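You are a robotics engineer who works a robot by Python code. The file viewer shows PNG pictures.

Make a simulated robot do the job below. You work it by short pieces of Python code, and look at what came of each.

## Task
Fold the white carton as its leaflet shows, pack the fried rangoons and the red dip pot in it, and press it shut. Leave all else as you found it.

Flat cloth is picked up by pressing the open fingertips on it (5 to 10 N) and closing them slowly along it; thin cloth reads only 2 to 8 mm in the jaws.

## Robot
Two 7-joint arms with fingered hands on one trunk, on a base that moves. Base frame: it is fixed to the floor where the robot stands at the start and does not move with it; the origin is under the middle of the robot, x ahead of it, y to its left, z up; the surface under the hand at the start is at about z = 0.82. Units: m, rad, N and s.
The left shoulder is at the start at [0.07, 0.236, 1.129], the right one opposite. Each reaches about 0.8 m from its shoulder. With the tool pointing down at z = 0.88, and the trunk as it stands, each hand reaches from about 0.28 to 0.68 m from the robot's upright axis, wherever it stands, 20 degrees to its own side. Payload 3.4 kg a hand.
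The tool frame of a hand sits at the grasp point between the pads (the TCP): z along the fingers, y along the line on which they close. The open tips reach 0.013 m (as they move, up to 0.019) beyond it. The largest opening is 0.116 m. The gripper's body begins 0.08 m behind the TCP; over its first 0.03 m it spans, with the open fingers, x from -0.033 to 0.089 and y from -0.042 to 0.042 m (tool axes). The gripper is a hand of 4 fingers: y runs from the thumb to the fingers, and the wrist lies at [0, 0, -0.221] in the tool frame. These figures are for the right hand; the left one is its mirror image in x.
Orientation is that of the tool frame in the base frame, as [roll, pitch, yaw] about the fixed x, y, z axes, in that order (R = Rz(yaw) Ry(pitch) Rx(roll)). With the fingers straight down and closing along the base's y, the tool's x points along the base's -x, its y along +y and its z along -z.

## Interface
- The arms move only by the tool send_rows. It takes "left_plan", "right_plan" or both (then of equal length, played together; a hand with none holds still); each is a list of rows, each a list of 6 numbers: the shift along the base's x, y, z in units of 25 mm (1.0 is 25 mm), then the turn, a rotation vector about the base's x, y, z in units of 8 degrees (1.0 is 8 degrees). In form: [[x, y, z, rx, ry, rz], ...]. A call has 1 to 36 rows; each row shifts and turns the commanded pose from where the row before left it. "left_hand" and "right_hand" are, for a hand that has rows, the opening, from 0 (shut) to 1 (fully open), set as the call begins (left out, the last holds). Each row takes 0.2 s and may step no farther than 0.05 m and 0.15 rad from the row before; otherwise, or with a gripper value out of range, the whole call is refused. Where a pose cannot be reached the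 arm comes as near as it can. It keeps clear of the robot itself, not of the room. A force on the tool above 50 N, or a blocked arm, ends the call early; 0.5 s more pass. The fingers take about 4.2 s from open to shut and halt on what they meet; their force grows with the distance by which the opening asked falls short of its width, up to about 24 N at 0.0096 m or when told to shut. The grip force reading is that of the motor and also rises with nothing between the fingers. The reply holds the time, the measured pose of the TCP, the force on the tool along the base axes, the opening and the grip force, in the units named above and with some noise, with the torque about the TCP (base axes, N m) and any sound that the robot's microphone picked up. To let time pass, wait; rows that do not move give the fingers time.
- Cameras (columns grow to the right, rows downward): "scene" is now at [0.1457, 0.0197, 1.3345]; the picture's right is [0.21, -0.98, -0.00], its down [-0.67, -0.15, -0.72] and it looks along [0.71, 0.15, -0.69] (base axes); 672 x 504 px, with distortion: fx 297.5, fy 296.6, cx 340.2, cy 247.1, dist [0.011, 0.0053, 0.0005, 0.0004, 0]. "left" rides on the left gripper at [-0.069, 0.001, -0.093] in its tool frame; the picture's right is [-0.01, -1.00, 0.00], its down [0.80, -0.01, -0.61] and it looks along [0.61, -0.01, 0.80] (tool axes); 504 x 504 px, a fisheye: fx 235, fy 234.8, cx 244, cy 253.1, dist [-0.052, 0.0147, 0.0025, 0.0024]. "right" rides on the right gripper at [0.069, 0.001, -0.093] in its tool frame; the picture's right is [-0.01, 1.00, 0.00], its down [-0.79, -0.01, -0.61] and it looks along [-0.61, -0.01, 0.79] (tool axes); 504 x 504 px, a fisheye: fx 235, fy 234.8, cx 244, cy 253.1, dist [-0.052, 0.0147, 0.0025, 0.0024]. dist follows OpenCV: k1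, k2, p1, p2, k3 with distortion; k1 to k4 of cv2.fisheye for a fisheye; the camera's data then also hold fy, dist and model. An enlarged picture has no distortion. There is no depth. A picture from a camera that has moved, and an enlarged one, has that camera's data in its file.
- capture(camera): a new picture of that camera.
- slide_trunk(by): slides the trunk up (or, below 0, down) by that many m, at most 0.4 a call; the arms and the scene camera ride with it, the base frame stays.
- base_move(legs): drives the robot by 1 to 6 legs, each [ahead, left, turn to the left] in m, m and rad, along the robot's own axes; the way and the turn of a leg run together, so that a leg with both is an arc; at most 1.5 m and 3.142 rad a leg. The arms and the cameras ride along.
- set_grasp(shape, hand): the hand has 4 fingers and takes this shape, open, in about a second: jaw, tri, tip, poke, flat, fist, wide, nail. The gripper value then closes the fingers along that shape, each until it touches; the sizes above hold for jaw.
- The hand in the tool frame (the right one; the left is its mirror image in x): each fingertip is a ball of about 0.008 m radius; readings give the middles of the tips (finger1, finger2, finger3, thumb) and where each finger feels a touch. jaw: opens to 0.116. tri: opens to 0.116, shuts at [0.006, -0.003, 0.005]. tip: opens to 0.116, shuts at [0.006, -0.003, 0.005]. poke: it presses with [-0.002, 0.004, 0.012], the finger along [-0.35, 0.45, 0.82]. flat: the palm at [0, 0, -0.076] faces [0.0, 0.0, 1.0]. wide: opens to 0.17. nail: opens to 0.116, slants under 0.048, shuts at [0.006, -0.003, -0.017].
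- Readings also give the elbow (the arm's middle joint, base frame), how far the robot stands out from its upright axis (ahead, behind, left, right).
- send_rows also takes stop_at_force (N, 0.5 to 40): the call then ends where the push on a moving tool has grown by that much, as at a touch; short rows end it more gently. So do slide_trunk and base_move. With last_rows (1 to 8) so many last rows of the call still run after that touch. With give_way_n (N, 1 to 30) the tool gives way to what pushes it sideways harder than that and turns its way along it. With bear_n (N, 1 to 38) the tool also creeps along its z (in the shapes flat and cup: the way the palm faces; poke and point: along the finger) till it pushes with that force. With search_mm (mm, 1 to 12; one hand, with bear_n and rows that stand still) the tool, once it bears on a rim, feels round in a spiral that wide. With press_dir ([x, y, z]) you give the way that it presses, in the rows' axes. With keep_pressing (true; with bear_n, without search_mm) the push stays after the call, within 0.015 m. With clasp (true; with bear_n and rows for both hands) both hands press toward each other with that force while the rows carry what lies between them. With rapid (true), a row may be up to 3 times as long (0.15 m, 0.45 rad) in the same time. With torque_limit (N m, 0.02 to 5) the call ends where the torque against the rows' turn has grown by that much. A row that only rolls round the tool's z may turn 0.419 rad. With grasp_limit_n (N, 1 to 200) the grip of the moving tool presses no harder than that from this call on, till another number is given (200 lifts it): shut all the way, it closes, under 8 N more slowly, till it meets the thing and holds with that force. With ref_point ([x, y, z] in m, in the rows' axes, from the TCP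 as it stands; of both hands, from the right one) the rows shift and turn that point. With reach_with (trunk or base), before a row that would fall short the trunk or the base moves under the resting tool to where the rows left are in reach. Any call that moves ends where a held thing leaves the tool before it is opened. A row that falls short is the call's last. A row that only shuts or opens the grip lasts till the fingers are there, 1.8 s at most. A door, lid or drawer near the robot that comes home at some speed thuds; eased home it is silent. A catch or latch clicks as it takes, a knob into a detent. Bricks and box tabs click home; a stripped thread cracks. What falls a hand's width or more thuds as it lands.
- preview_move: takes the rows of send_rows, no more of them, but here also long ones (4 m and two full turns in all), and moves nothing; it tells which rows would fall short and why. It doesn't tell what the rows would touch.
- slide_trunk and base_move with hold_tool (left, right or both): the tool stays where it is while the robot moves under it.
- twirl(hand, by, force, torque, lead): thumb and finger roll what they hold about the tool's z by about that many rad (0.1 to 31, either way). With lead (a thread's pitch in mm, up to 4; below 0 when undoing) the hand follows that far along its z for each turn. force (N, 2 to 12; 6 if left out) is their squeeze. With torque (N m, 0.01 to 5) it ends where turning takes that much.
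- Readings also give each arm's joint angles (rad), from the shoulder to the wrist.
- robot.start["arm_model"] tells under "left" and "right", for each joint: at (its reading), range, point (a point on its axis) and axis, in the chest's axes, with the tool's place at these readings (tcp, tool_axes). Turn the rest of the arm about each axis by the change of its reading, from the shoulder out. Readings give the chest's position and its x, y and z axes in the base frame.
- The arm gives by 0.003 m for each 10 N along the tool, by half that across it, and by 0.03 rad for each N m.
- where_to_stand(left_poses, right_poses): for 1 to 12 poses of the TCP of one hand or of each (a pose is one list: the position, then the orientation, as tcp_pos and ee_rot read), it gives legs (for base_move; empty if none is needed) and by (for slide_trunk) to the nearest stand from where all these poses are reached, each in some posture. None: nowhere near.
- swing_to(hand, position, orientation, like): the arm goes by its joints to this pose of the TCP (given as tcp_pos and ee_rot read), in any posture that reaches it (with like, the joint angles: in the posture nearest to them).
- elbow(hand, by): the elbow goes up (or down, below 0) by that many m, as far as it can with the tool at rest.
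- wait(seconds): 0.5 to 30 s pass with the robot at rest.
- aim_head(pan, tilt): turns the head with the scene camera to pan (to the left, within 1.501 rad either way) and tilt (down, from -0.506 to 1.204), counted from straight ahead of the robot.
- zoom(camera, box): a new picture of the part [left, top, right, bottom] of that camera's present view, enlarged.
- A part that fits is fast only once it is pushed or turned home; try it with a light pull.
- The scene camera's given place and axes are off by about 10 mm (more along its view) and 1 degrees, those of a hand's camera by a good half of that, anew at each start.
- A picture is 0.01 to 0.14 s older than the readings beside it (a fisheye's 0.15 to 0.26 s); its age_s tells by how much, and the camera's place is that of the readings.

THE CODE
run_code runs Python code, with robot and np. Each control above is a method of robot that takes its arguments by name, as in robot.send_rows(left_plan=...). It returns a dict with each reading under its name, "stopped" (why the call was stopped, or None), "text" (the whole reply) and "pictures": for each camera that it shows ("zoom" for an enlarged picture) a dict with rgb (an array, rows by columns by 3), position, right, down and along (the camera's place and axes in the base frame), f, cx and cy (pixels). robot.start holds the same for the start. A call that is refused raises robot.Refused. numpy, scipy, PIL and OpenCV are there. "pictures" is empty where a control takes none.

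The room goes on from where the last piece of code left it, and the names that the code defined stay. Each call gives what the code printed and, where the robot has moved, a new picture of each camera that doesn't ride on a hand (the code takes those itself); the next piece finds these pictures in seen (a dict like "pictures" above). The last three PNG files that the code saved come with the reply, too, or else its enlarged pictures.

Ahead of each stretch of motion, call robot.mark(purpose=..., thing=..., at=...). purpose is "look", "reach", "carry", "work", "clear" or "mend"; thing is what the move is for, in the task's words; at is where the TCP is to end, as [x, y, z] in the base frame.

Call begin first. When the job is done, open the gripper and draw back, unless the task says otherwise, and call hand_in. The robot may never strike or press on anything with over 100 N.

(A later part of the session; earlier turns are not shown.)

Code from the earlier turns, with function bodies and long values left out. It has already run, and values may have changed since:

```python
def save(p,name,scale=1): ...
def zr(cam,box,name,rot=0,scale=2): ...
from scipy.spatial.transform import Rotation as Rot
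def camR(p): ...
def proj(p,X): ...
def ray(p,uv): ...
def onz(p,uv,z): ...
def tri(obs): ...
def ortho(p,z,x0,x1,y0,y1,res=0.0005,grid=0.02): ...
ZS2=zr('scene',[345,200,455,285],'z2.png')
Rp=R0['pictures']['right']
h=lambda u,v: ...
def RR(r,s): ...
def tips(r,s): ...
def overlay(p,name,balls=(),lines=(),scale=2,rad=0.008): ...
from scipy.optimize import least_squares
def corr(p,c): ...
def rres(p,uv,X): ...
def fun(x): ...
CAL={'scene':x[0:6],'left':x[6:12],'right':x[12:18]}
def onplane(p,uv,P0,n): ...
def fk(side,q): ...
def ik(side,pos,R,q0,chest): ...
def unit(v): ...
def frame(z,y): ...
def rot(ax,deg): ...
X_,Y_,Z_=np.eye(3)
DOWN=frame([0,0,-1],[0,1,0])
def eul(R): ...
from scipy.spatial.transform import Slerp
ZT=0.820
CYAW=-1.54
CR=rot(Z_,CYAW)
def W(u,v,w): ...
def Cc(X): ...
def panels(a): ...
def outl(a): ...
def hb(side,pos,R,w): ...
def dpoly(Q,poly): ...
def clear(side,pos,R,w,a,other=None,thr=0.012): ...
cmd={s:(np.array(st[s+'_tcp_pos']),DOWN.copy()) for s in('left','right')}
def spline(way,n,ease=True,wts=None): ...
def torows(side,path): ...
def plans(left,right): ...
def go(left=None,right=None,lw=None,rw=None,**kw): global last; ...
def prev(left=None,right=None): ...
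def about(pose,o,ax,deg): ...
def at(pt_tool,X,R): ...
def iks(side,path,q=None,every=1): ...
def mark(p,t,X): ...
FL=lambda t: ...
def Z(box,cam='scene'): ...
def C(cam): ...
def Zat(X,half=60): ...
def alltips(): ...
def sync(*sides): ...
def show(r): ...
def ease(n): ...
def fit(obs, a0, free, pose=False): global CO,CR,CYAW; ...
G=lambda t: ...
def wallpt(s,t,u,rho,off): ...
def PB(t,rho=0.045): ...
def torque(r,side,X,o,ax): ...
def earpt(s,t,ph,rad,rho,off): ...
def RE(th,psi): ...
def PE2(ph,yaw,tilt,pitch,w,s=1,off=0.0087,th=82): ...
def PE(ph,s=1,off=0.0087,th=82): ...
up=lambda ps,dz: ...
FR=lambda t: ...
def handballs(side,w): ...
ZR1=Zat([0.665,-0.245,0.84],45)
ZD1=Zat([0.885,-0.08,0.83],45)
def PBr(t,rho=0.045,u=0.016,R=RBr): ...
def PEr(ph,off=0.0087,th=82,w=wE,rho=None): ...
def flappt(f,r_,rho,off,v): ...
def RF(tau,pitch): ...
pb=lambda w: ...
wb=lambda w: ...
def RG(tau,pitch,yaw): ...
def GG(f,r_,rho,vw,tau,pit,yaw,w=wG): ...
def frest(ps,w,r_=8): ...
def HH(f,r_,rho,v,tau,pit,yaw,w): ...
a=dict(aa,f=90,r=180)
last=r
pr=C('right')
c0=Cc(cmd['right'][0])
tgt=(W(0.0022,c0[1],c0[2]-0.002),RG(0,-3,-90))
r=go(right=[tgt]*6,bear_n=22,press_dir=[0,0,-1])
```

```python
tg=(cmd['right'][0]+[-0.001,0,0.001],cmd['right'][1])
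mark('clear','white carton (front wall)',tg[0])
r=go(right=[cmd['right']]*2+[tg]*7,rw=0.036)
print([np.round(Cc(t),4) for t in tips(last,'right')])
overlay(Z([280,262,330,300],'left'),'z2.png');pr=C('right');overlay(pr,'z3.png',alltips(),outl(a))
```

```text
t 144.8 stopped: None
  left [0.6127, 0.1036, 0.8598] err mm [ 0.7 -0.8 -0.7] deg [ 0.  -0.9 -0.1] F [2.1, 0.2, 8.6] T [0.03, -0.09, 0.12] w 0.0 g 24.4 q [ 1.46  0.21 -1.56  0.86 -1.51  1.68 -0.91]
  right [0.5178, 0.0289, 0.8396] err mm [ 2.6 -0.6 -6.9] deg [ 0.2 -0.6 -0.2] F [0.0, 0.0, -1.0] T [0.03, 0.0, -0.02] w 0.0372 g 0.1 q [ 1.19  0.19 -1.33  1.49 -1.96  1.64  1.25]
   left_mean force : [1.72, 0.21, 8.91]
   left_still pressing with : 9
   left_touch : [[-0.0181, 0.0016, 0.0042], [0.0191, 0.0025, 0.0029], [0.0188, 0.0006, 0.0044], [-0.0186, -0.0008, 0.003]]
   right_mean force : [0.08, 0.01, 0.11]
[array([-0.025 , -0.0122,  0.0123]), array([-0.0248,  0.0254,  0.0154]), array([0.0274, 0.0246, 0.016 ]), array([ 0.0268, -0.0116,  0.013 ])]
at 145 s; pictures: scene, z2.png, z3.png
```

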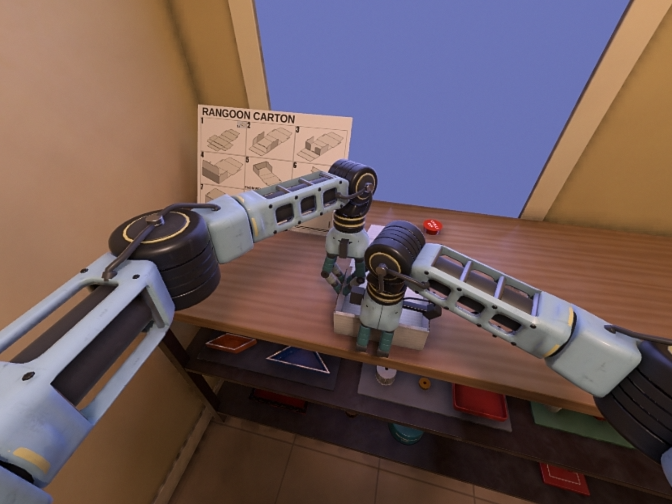

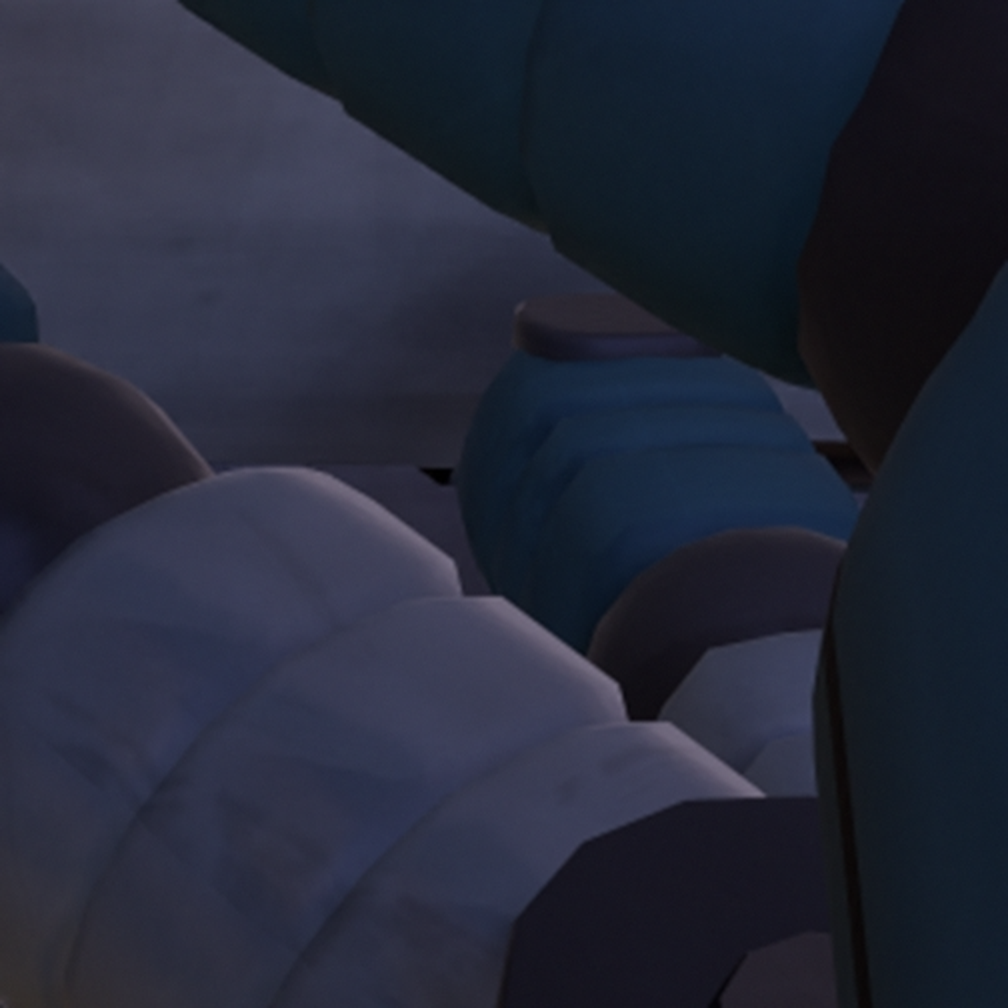

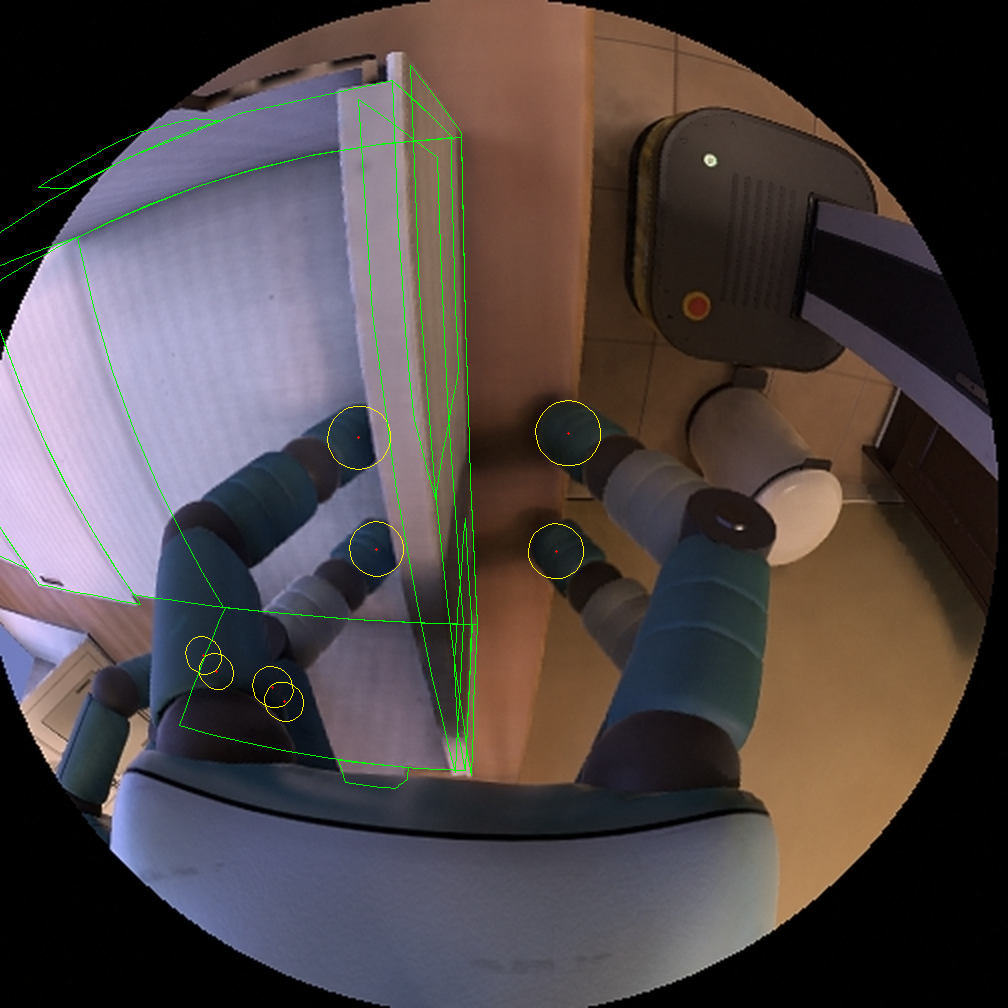

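```python
def boxc(x):
    cx,cy,yw,L,Wd,H=x;R=rot(Z_,yw)
    return {(i,j,k):np.array([cx,cy,ZT])+R@np.array([i*L/2,j*Wd/2,k*H]) for i in(-1,1) for j in(-1,1) for k in(0,1)}
def boxl(x):
    c=boxc(x);o=[(-1,-1),(-1,1),(1,1),(1,-1),(-1,-1)]
    return [[c[i,j,k] for i,j in o] for k in(0,1)]+[[c[i,j,0],c[i,j,1]] for i,j in o[:4]]
ob=[((600,929),(-1,1,0)),((975,929),(-1,-1,0)),((326,362),(1,1,0)),((706,782),(-1,1,1)),((1082,782),(-1,-1,1)),((404,221),(1,1,1)),((744,219),(1,-1,1))]
s=least_squares(lambda x:np.concatenate([rres(ZR1,h(*uv),boxc(x)[k])*1000 for uv,k in ob]),[.66,-.245,10,.1,.055,.035]);PK=s.x;print(PK,np.abs(s.fun).max())
def circ(c,r_,z): t=np.linspace(0,2*np.pi,40);return np.c_[c[0]+r_*np.cos(t),c[1]+r_*np.sin(t),np.full(40,z)]
ZS2c=corr(ZS2,CAL['scene']);Rpc=corr(Rp,CAL['right'])
top=[(ZD1,uv) for uv in[(566,460),(850,492),(690,391),(730,561),(610,405),(800,430),(620,530)]]+[(ZS2c,uv) for uv in[(951,130),(1166,155),(1035,81),(1075,204)]]+[(Rpc,(549,704)),(Rpc,(593,702)),(Rpc,(571,717))]
bot=[(ZD1,uv) for uv in[(715,626),(650,613),(780,612),(590,578)]]+[(ZS2c,uv) for uv in[(1065,254),(1000,242),(1120,243)]]
s=least_squares(lambda x:[1000*(np.linalg.norm(onz(p,h(*uv),x[3])[:2]-x[:2])-x[2]) for p,uv in top]+[1000*(np.linalg.norm(onz(p,h(*uv),ZT)[:2]-x[:2])-x[4]) for p,uv in bot],[.885,-.08,.025,.84,.022]);DP=s.x;print(DP,np.round(s.fun,1))
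overlay(Rpc,'z1.png',[],boxl(PK)+[circ(DP,DP[2],DP[3]),circ(DP,DP[4],ZT)]);overlay(ZR1,'z2.png',[],boxl(PK),scale=1)
```

```text
[ 0.66   -0.2451 12.9218  0.0976  0.0498  0.0331] 0.5681983616174224
[ 0.8855 -0.0826  0.0255  0.8391  0.0209] [ 0.4 -0.9 -0.8 -0.  -0.8 -2.3  0.5  0.4 -1.1 -1.4  0.6  2.1 -1.6  4.9 -0.2 -0.6  0.2  0.2 -0.6  0.3  0.7]
at 145 s; pictures: z1.png, z2.png
```

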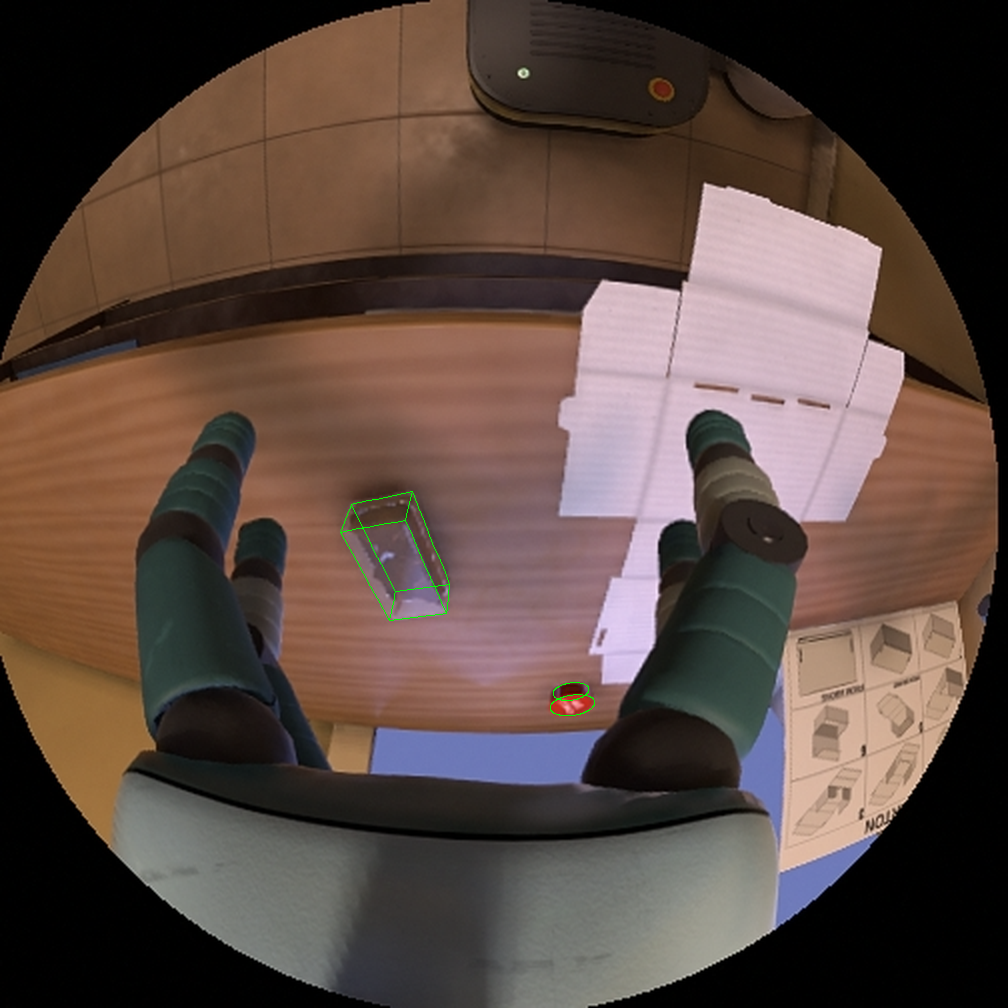

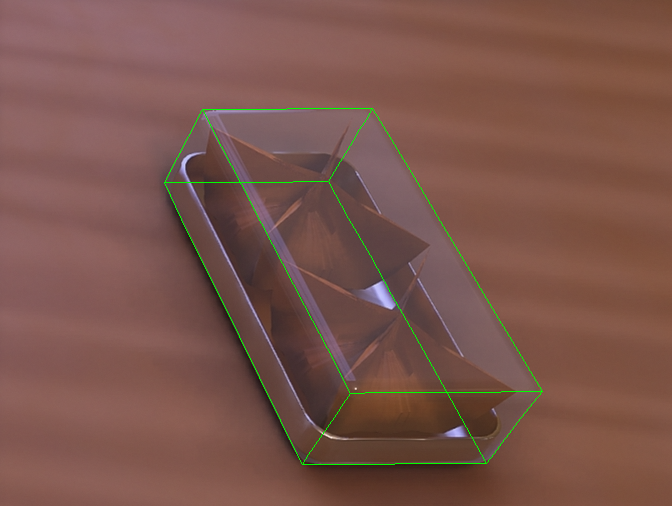

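```python
sync('left','right')
A=dict(wL=88,wR=87,eL=90,eR=90,f=91,r=180)
RK=rot(Z_,PK[2])@DOWN;gk=(np.array([PK[0],PK[1],ZT+0.021]),RK)
Rs=Slerp([0,1],Rot.from_matrix([cmd['right'][1],RK]))
pathR=spline([cmd['right'],up(cmd['right'],0.05),(cmd['right'][0]+[0.01,-0.03,0.09],Rs(.15).as_matrix()),(np.array([0.62,-0.19,0.93]),Rs(.8).as_matrix()),up(gk,0.05)],20)
parkL=(np.array([0.50,0.21,0.95]),CR@rot(X_,-12)@DOWN)
Rl=Slerp([0,1],Rot.from_matrix([cmd['left'][1],parkL[1]]))
pathL=[up(cmd['left'],0.001*k) for k in (1,2,3,3)]+spline([up(cmd['left'],0.003),up(cmd['left'],0.05),(cmd['left'][0]+[-0.02,0.03,0.08],Rl(.4).as_matrix()),parkL],16)
print([clear('right',*ps,0.036,A,hb('left',*pl_,0.026)) for ps,pl_ in zip(pathR,pathL)])
iks('right',pathR+[gk],every=10)
t=robot.preview_move(**plans(pathL,pathR))['text'];print(t)
if t.startswith('every row'):
    mark('reach','fried rangoons',gk[0])
    r=go(pathL,pathR,lw=0.026,rw=0.072)
    ZS=Zat(W(0.05,0.0,0.03),90);overlay(ZS,'z1.png',[],outl(A));pr=C('right');overlay(pr,'z3.png',alltips(),boxl(PK))
```

```text
[{'hand': 13}, {'hand': 12}, {'hand': 16}, {'hand': 24}, {'hand': 33}, {'hand': 41}, {'hand': 52}, {'hand': 71}, {'hand': 87}, {'hand': 101}, {'hand': 126}, {'hand': 156}, {'hand': 188}, {'hand': 218}, {'hand': 248}, {'hand': 277}, {'hand': 306}, {'hand': 332}, {'hand': 353}, {'hand': 370}]
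0 0.0 [ 1.21  0.18 -1.31  1.47 -1.93  1.66  1.24] elbow [ 0.39 -0.26  1.04]
10 0.0 [ 1.29  0.46 -1.12  1.51 -1.85  1.84  1.65] elbow [ 0.38 -0.33  1.07]
20 0.0001 [ 1.22  0.5  -1.12  0.99 -1.97  1.63  1.76] elbow [ 0.37 -0.34  1.06]
every row is in reach
left fingertips at the last pose, as now bent (base frame): [[0.518, 0.215, 0.942], [0.48, 0.215, 0.942], [0.48, 0.204, 0.943], [0.518, 0.203, 0.945]]
right fingertips at the last pose, as now bent (base frame): [[0.635, -0.224, 0.885], [0.672, -0.215, 0.887], [0.683, -0.266, 0.887], [0.647, -0.274, 0.886]]
t 150.1 stopped: None
  left [0.4988, 0.2106, 0.9462] err mm [-1.2  0.6 -3.8] deg [ 0.  -0.7  0.2] F [-0.4, 0.0, -0.5] T [0.01, -0.02, -0.03] w 0.0262 g 0.0 q [ 1.48  1.1  -1.36  1.98 -1.43  1.54 -0.71]
  right [0.6583, -0.2453, 0.8903] err mm [-1.7 -0.2 -0.7] deg [-0.5 -0.5 -0.1] F [0.0, 0.1, 0.2] T [0.02, 0.02, -0.01] w 0.071 g 0.0 q [ 1.33  0.55 -1.18  1.09 -1.88  1.7   1.82]
at 150 s; pictures: scene, z1.png, z3.png
```

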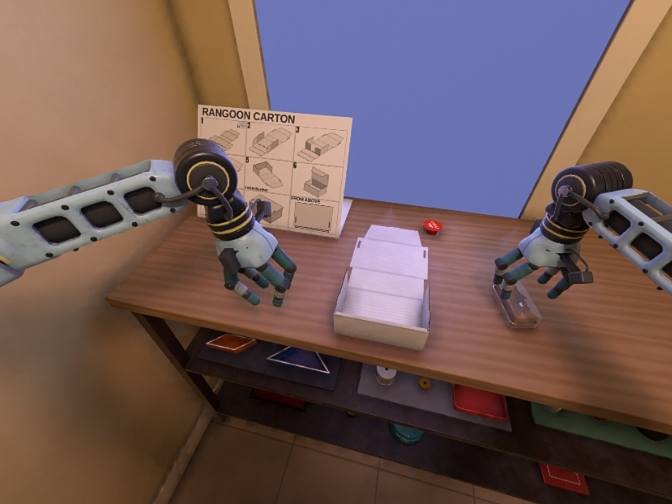

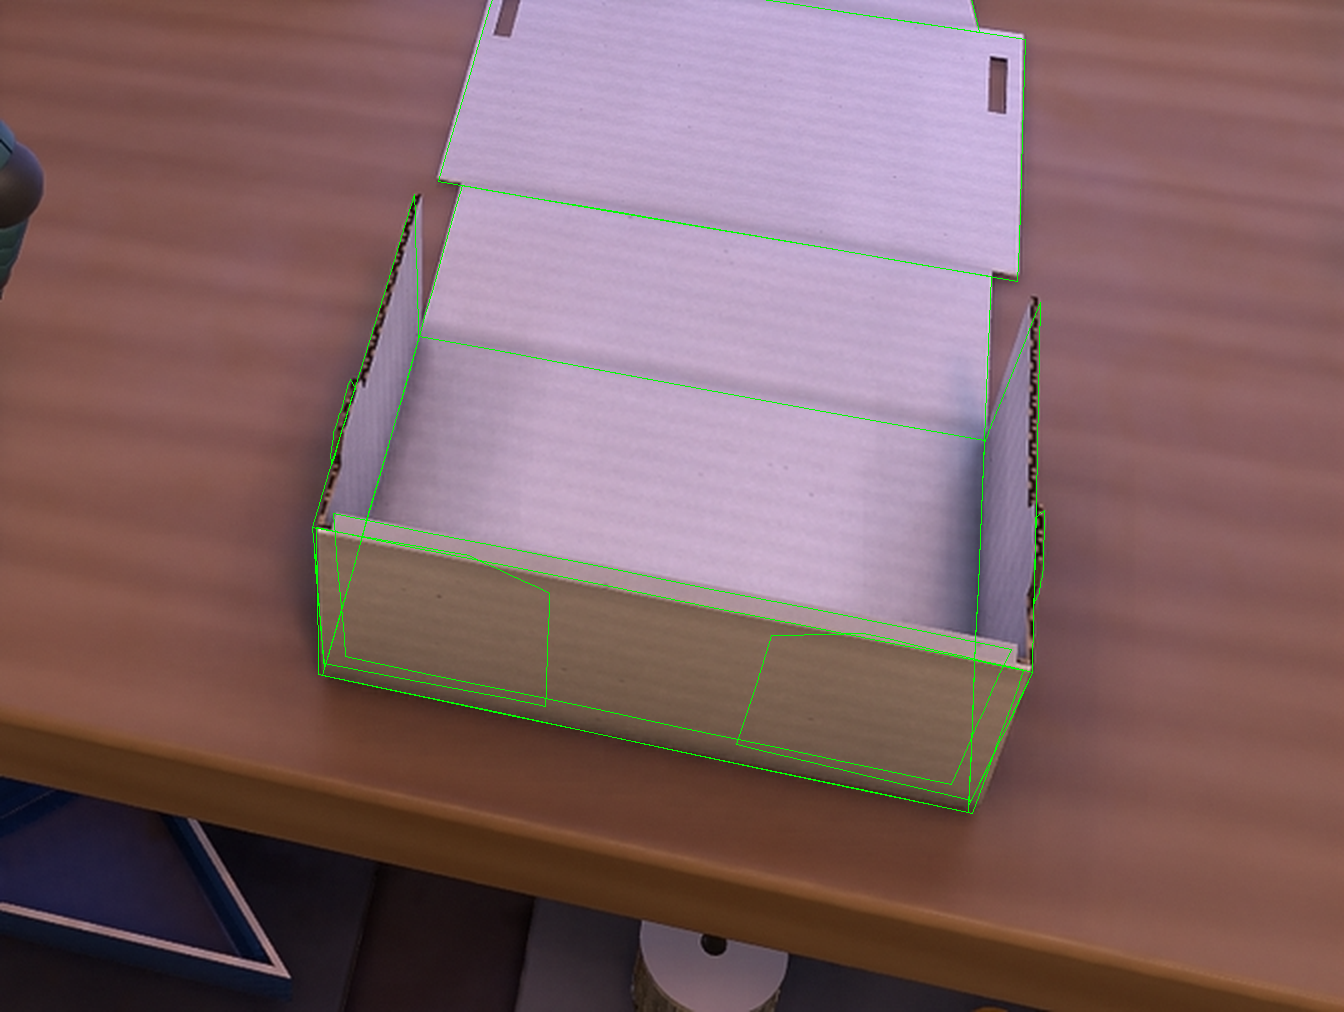

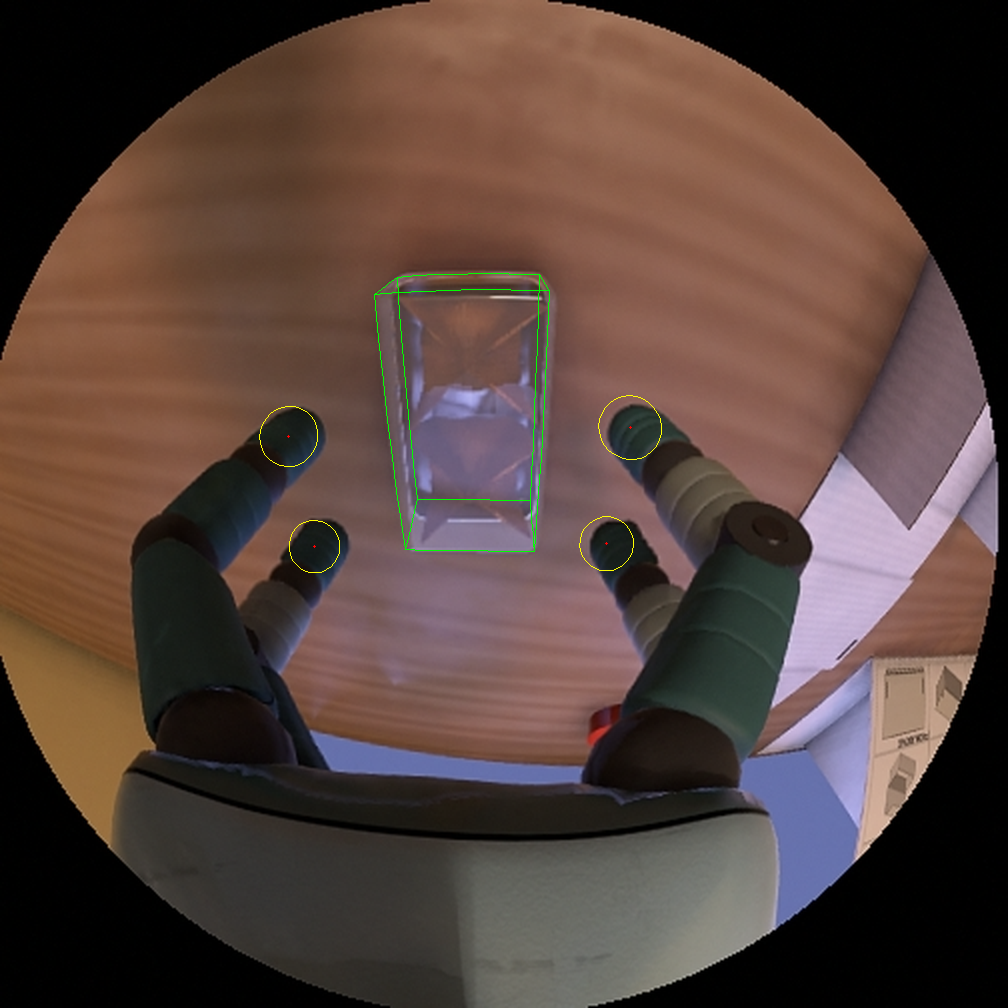

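```python
sync('left','right')
mark('reach','fried rangoons',gk[0])
r=go(right=spline([cmd['right'],gk],6),rw=0.064)
r=go(right=[gk]*5,rw=0.0,grasp_limit_n=9)
print(r['right_fingertips'])
if 0.04<r['right_gripper_width']<0.056 and r['right_grip_force']>5:
    sync('right');g_=cmd['right'];off=g_[1].T@(np.array([PK[0],PK[1],ZT])-g_[0]);off[1]=0
    RPk=CR@rot(Z_,90)@DOWN;plk=at(off,W(0.079,-0.0275,0.0012),RPk)
    Rs=Slerp([0,1],Rot.from_matrix([g_[1],RPk]))
    path=spline([g_,(g_[0]+[-0.003,0.005,0.05],Rs(.08).as_matrix()),(np.array([0.635,-0.16,0.935]),Rs(.5).as_matrix()),(plk[0]+[0,-0.012,0.09],RPk),up(plk,0.072)],18)
    mark('carry','fried rangoons',plk[0])
    r=go(right=path)
    c=np.array(last['right_tcp_pos'])+RR(last,'right')@off
    bl=[np.array(l)+[0,0,c[2]-ZT] for l in boxl([c[0],c[1],CYAW+90,*PK[3:]])]
    ZS=Zat(W(0.05,0.0,0.06),90);overlay(ZS,'z1.png',[],outl(A)+bl);pr=C('right');overlay(pr,'z3.png',alltips(),bl+outl(A))
```

```text
t 151.7 stopped: None
  left [0.4989, 0.2105, 0.9462] err mm [ 0.1 -0.1  0. ] deg [ 0.  -0.7  0.2] F [-0.4, -0.7, 1.0] T [-0.02, -0.01, 0.0] w 0.0262 g 0.1 q [ 1.48  1.1  -1.36  1.98 -1.43  1.54 -0.71]
  right [0.6618, -0.2452, 0.8416] err mm [ 1.8 -0.1  0.6] deg [-0.4 -0.4  0.1] F [0.6, -0.2, 0.5] T [0.02, -0.01, 0.01] w 0.0631 g 0.0 q [ 1.26  0.52 -1.21  1.02 -1.91  1.6   1.79]
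t 153.6 stopped: None
  left [0.4989, 0.2105, 0.9462] err mm [ 0.1 -0.1  0. ] deg [ 0.  -0.7  0.2] F [0.0, 0.1, -0.4] T [-0.01, -0.02, 0.0] w 0.0262 g 0.1 q [ 1.48  1.1  -1.36  1.98 -1.43  1.54 -0.71]
  right [0.6617, -0.2453, 0.8414] err mm [ 1.7 -0.2  0.4] deg [-0.4 -0.4 -0.1] F [0.2, 0.1, 0.0] T [-0.02, -0.02, 0.0] w 0.0482 g 8.4 q [ 1.26  0.52 -1.21  1.02 -1.91  1.59  1.79]
   left_mean force : [-0.04, -0.02, -0.15]
   right_mean force : [-0.04, -0.05, -0.04]
   right_touch : [[0.019, 0.0264, 0.0057], [-0.019, 0.0269, 0.0049], [-0.019, -0.0259, 0.0043], [0.0183, -0.0256, 0.0038]]
[[0.019, 0.0317, 0.0047], [-0.0187, 0.0322, 0.0046], [-0.019, -0.0319, 0.0037], [0.018, -0.0321, 0.0037]]
t 158.4 stopped: None
  left [0.4989, 0.2111, 0.9461] err mm [ 0.1  0.5 -0.1] deg [ 0.  -0.7  0.2] F [0.0, 0.1, 0.1] T [0.0, -0.02, -0.01] w 0.0262 g 0.1 q [ 1.48  1.1  -1.36  1.98 -1.43  1.54 -0.71]
  right [0.595, -0.004, 0.9173] err mm [-0.2  0.4  1.7] deg [ 0.3 -0.4 -0.2] F [-0.3, -0.4, -0.6] T [-0.01, -0.02, -0.03] w 0.0482 g 8.7 q [ 1.42  0.12 -1.3   1.16 -1.82  1.72  1.02]
   right_touch : [[0.0186, 0.0271, 0.0054], [-0.0194, 0.0277, 0.0048], [-0.0192, -0.0256, 0.0039], [0.0181, -0.026, 0.0035]]
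at 158 s; pictures: scene, z1.png, z3.png
```

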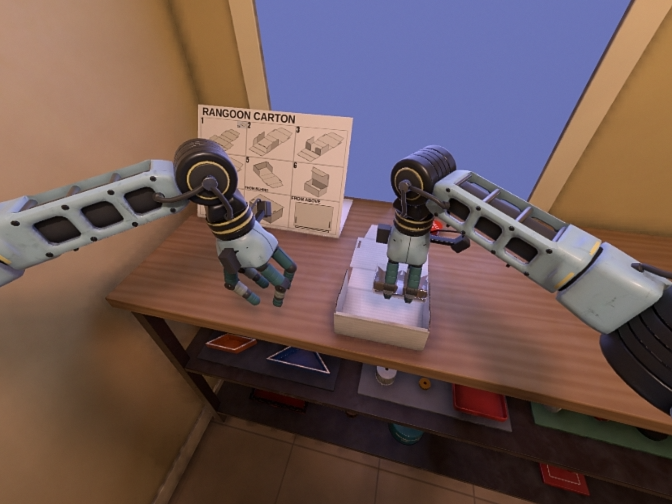

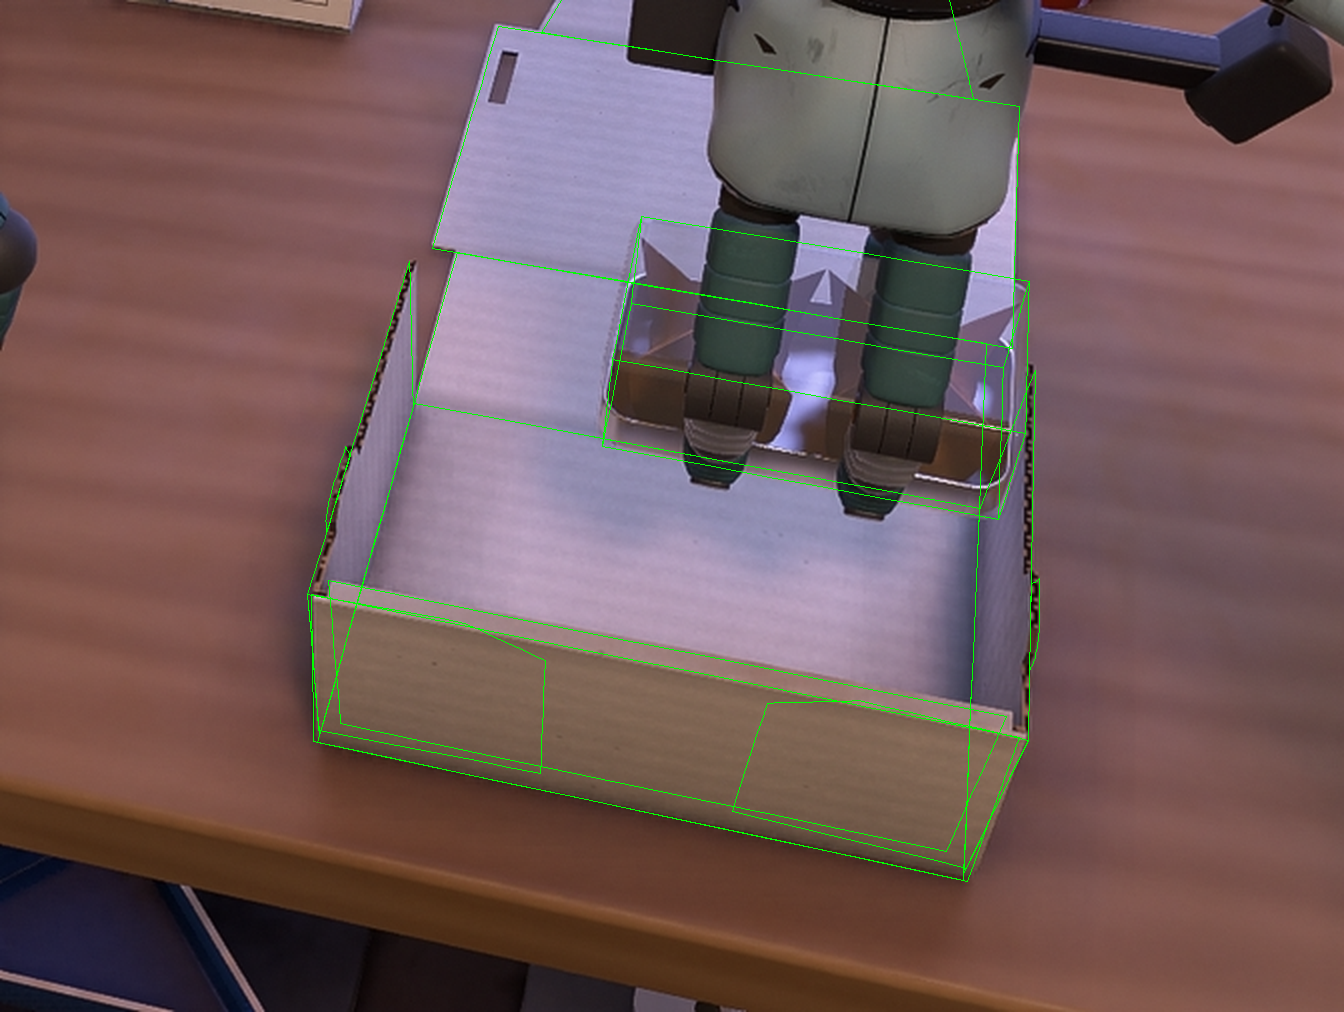

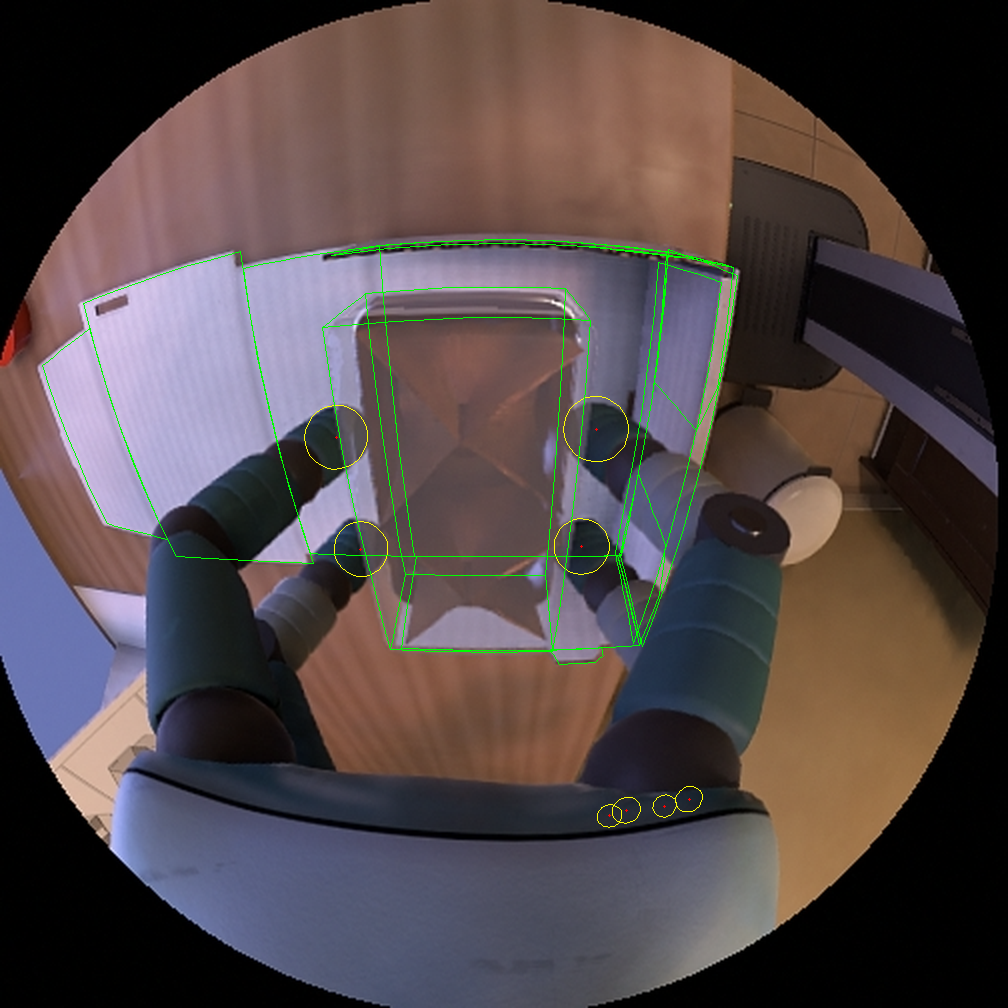

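```python
sync('right')
mark('carry','fried rangoons',plk[0])
r=go(right=spline([cmd['right'],up(plk,-0.001)],14),stop_at_force=3)
zc=Cc(np.array(last['right_tcp_pos'])+RR(last,'right')@off);print(zc)
if zc[2]<0.003:
    PKc=zc.copy()
    mark('clear','fried rangoons',cmd['right'][0])
    r=go(right=[cmd['right']]*3,rw=0.060)
    RD=rot(Y_,-12)@DOWN
    gd=(np.array([DP[0]-0.001,DP[1],ZT+0.0185]),RD);DX=np.array([0.17,0,0])
    sync('right');Rs=Slerp([0,1],Rot.from_matrix([cmd['right'][1],RD]))
    path=spline([cmd['right'],up(cmd['right'],0.04),(cmd['right'][0]+[0.02,-0.005,0.075],Rs(.12).as_matrix()),(gd[0]-DX+[-0.01,0,0.055],RD)],17)
    print([clear('right',*ps,0.06,A) for ps in path]);iks('right',path+[(gd[0]-DX,RD)],every=8)
    mark('reach','red dip pot',gd[0])
    r=go(right=path)
    r=robot.base_move(legs=[[0.17,0,0]]);last=r;show(r);print(r['robot x, y, heading'])
    pr=C('right');overlay(pr,'z3.png',alltips(),[circ(DP,DP[2],DP[3]),circ(DP,DP[4],ZT)]+outl(A))
    overlay(Zat([DP[0],DP[1],0.85],50),'z2.png',alltips(),[circ(DP,DP[2],DP[3]),circ(DP,DP[4],ZT)])
```

```text
t 162.4 stopped: stopped in row 14 (right hand): the force on the tool changed by as much as was asked; the commanded pose now lies on the row's line, as far along as the tool got
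  left [0.499, 0.2111, 0.9459] err mm [ 0.2  0.5 -0.3] deg [ 0.  -0.7  0.2] F [-0.5, -0.3, 0.3] T [0.02, -0.04, 0.01] w 0.0262 g 0.2 q [ 1.48  1.1  -1.36  1.98 -1.43  1.54 -0.71]
  right [0.5951, -0.0043, 0.8421] err mm [0. 0. 0.] deg [0. 0. 0.] F [0.1, 0.4, 0.3] T [0.01, -0.02, 0.04] w 0.0482 g 9.6 q [ 1.31  0.12 -1.37  1.13 -1.88  1.59  1.  ]
   right_touch : [[0.0189, 0.0276, 0.0052], [-0.0189, 0.0273, 0.005], [-0.019, -0.0256, 0.0038], [0.0178, -0.0261, 0.0039]]
   stopped in row 14 (right hand) : the force on the tool changed by as much as was asked; the commanded pose now lies on the row's line, as far along as the tool got
[ 0.079  -0.0273 -0.0003]
t 163.8 stopped: None
  left [0.4989, 0.2111, 0.9461] err mm [ 0.1  0.5 -0.1] deg [ 0.  -0.7  0.2] F [0.3, -0.6, -0.1] T [0.02, -0.03, -0.01] w 0.0262 g 0.1 q [ 1.48  1.1  -1.36  1.98 -1.43  1.54 -0.71]
  right [0.5937, -0.0033, 0.8426] err mm [-1.4  1.   0.5] deg [0. 0. 0.] F [-0.1, 0.2, -0.1] T [0.02, 0.0, 0.01] w 0.0595 g 0.0 q [ 1.31  0.12 -1.37  1.13 -1.88  1.59  1.  ]
   left_mean force : [-0.11, 0.15, -0.05]
   right_mean force : [-0.25, 0.01, 0.05]
[{'r': 9}, {}, {}, {}, {}, {}, {}, {}, {}, {}, {}, {}, {}, {}, {}, {}, {}]
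0 0.0002 [ 1.32  0.12 -1.36  1.13 -1.87  1.61  0.99] elbow [ 0.4  -0.24  1.07]
8 0.0 [ 1.42  0.11 -1.26  0.94 -1.9   1.61  1.54] elbow [ 0.4  -0.24  1.1 ]
16 0.0002 [ 1.39  0.14 -1.25  0.85 -2.03  1.5   2.22] elbow [ 0.4  -0.25  1.09]
17 0.0001 [ 1.32  0.07 -1.27  0.67 -2.06  1.37  2.16] elbow [ 0.4  -0.22  1.07]
t 167.8 stopped: None
  left [0.4989, 0.2111, 0.9461] err mm [ 0.1  0.5 -0.1] deg [ 0.  -0.7  0.2] F [-0.4, 0.3, 0.5] T [0.02, 0.07, -0.01] w 0.0262 g 0.0 q [ 1.48  1.1  -1.36  1.98 -1.43  1.54 -0.71]
  right [0.7051, -0.0838, 0.8959] err mm [ 0.6 -1.2  2.4] deg [-0.1 -0.1  0. ] F [-0.1, 0.6, 0.0] T [0.01, -0.01, -0.03] w 0.0595 g 0.0 q [ 1.4   0.16 -1.26  0.87 -2.02  1.5   2.24]
t 169.8 stopped: None
  left [0.6697, 0.212, 0.9452] err mm [170.9   1.4  -1. ] deg [ 0.  -0.6  0.2] F [-0.4, -0.6, -0.2] T [0.0, 0.03, -0.01] w 0.0262 g 0.0 q [ 1.48  1.1  -1.36  1.98 -1.43  1.54 -0.71]
  right [0.8766, -0.081, 0.8928] err mm [172.1   1.6  -0.7] deg [-0.3 -0.1  0.2] F [0.6, -0.2, 0.6] T [-0.03, 0.0, -0.04] w 0.0595 g 0.0 q [ 1.4   0.16 -1.26  0.87 -2.02  1.5   2.24]
[0.2299, -0.0003, 0.002]
at 170 s; pictures: scene, z3.png, z2.png
```

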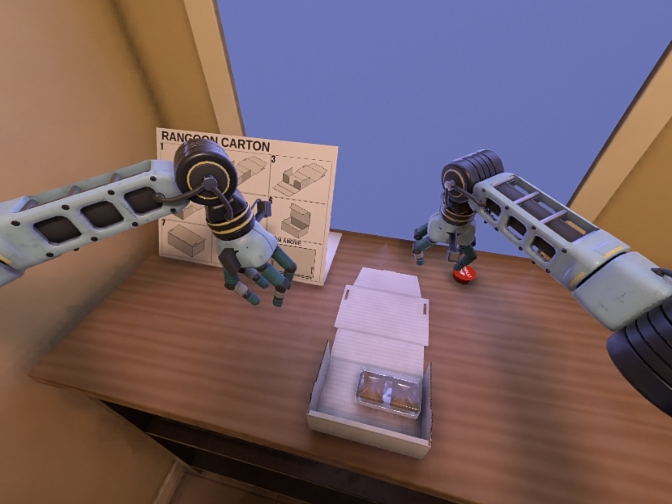

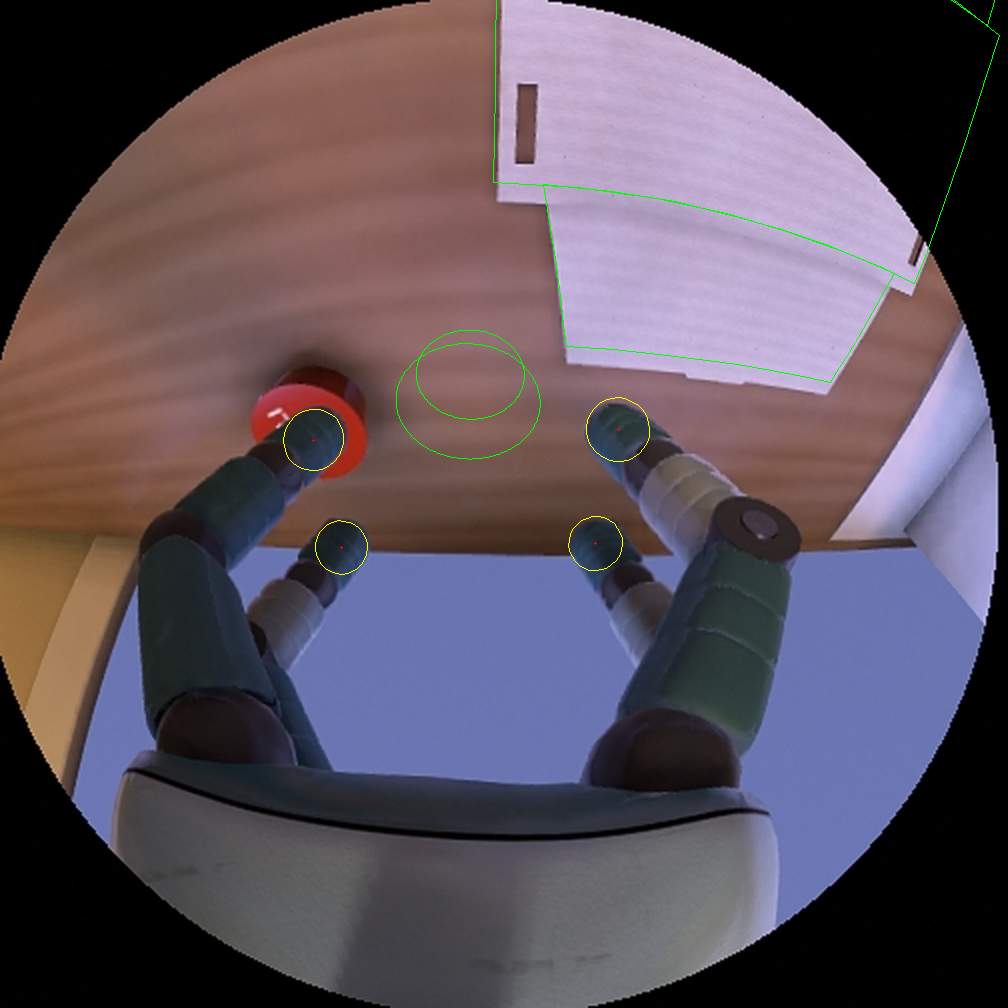

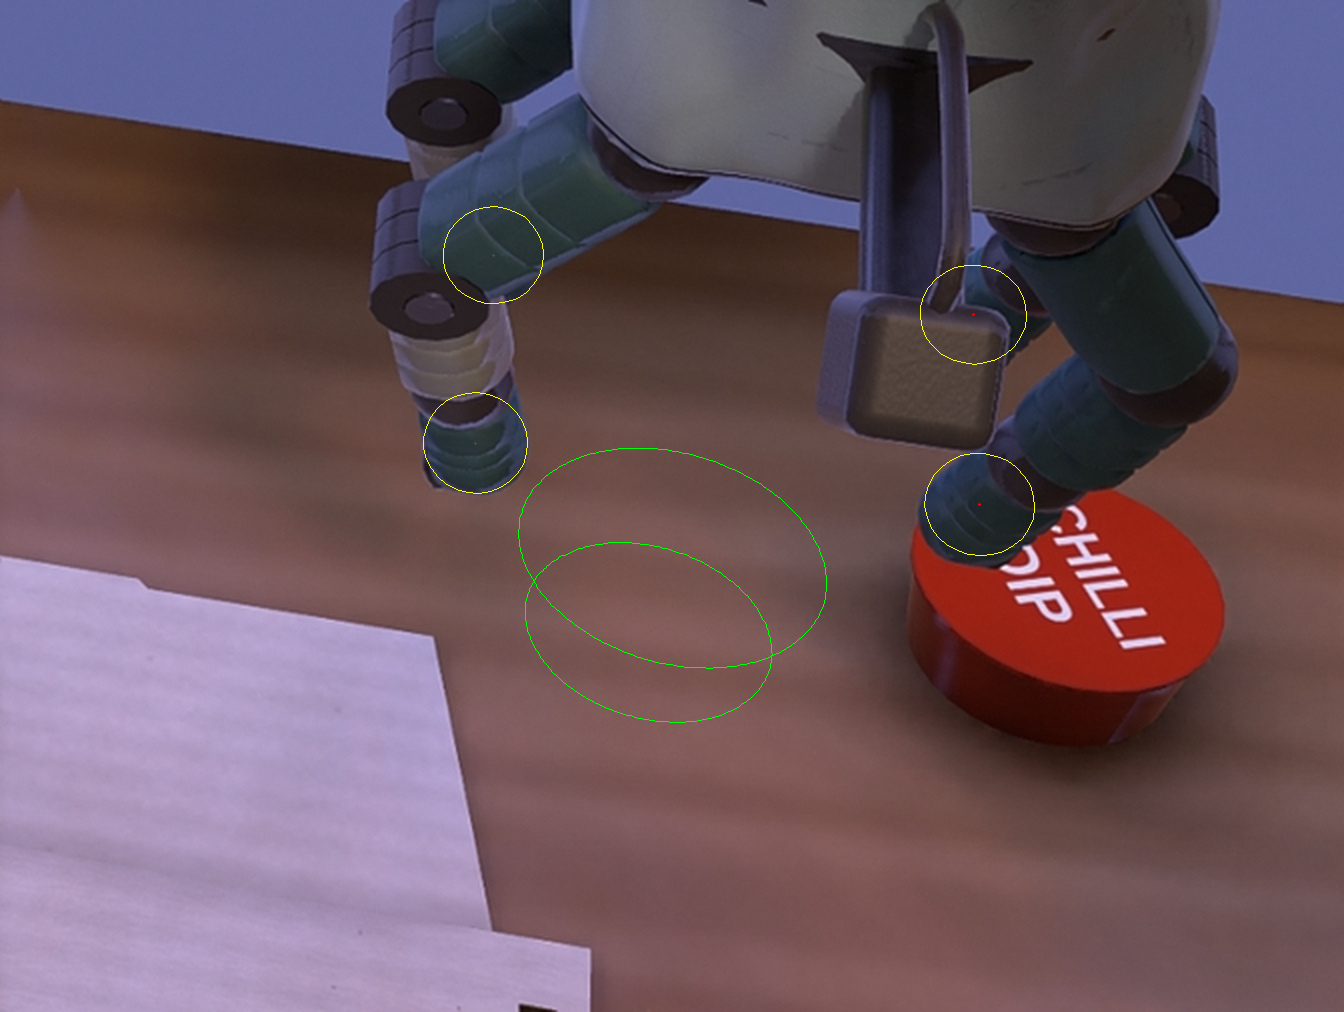

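```python
ZD2=Zat([0.89,-0.14,0.84],50);pr=C('right')
save(ZD2,'z1.png',2);overlay(pr,'z2.png',alltips(),outl(A));ZS=Zat(W(0.1,0.0,0.03),130);overlay(ZS,'z3.png',[],outl(A))
```

```text
at 170 s; pictures: z1.png, z2.png, z3.png
```

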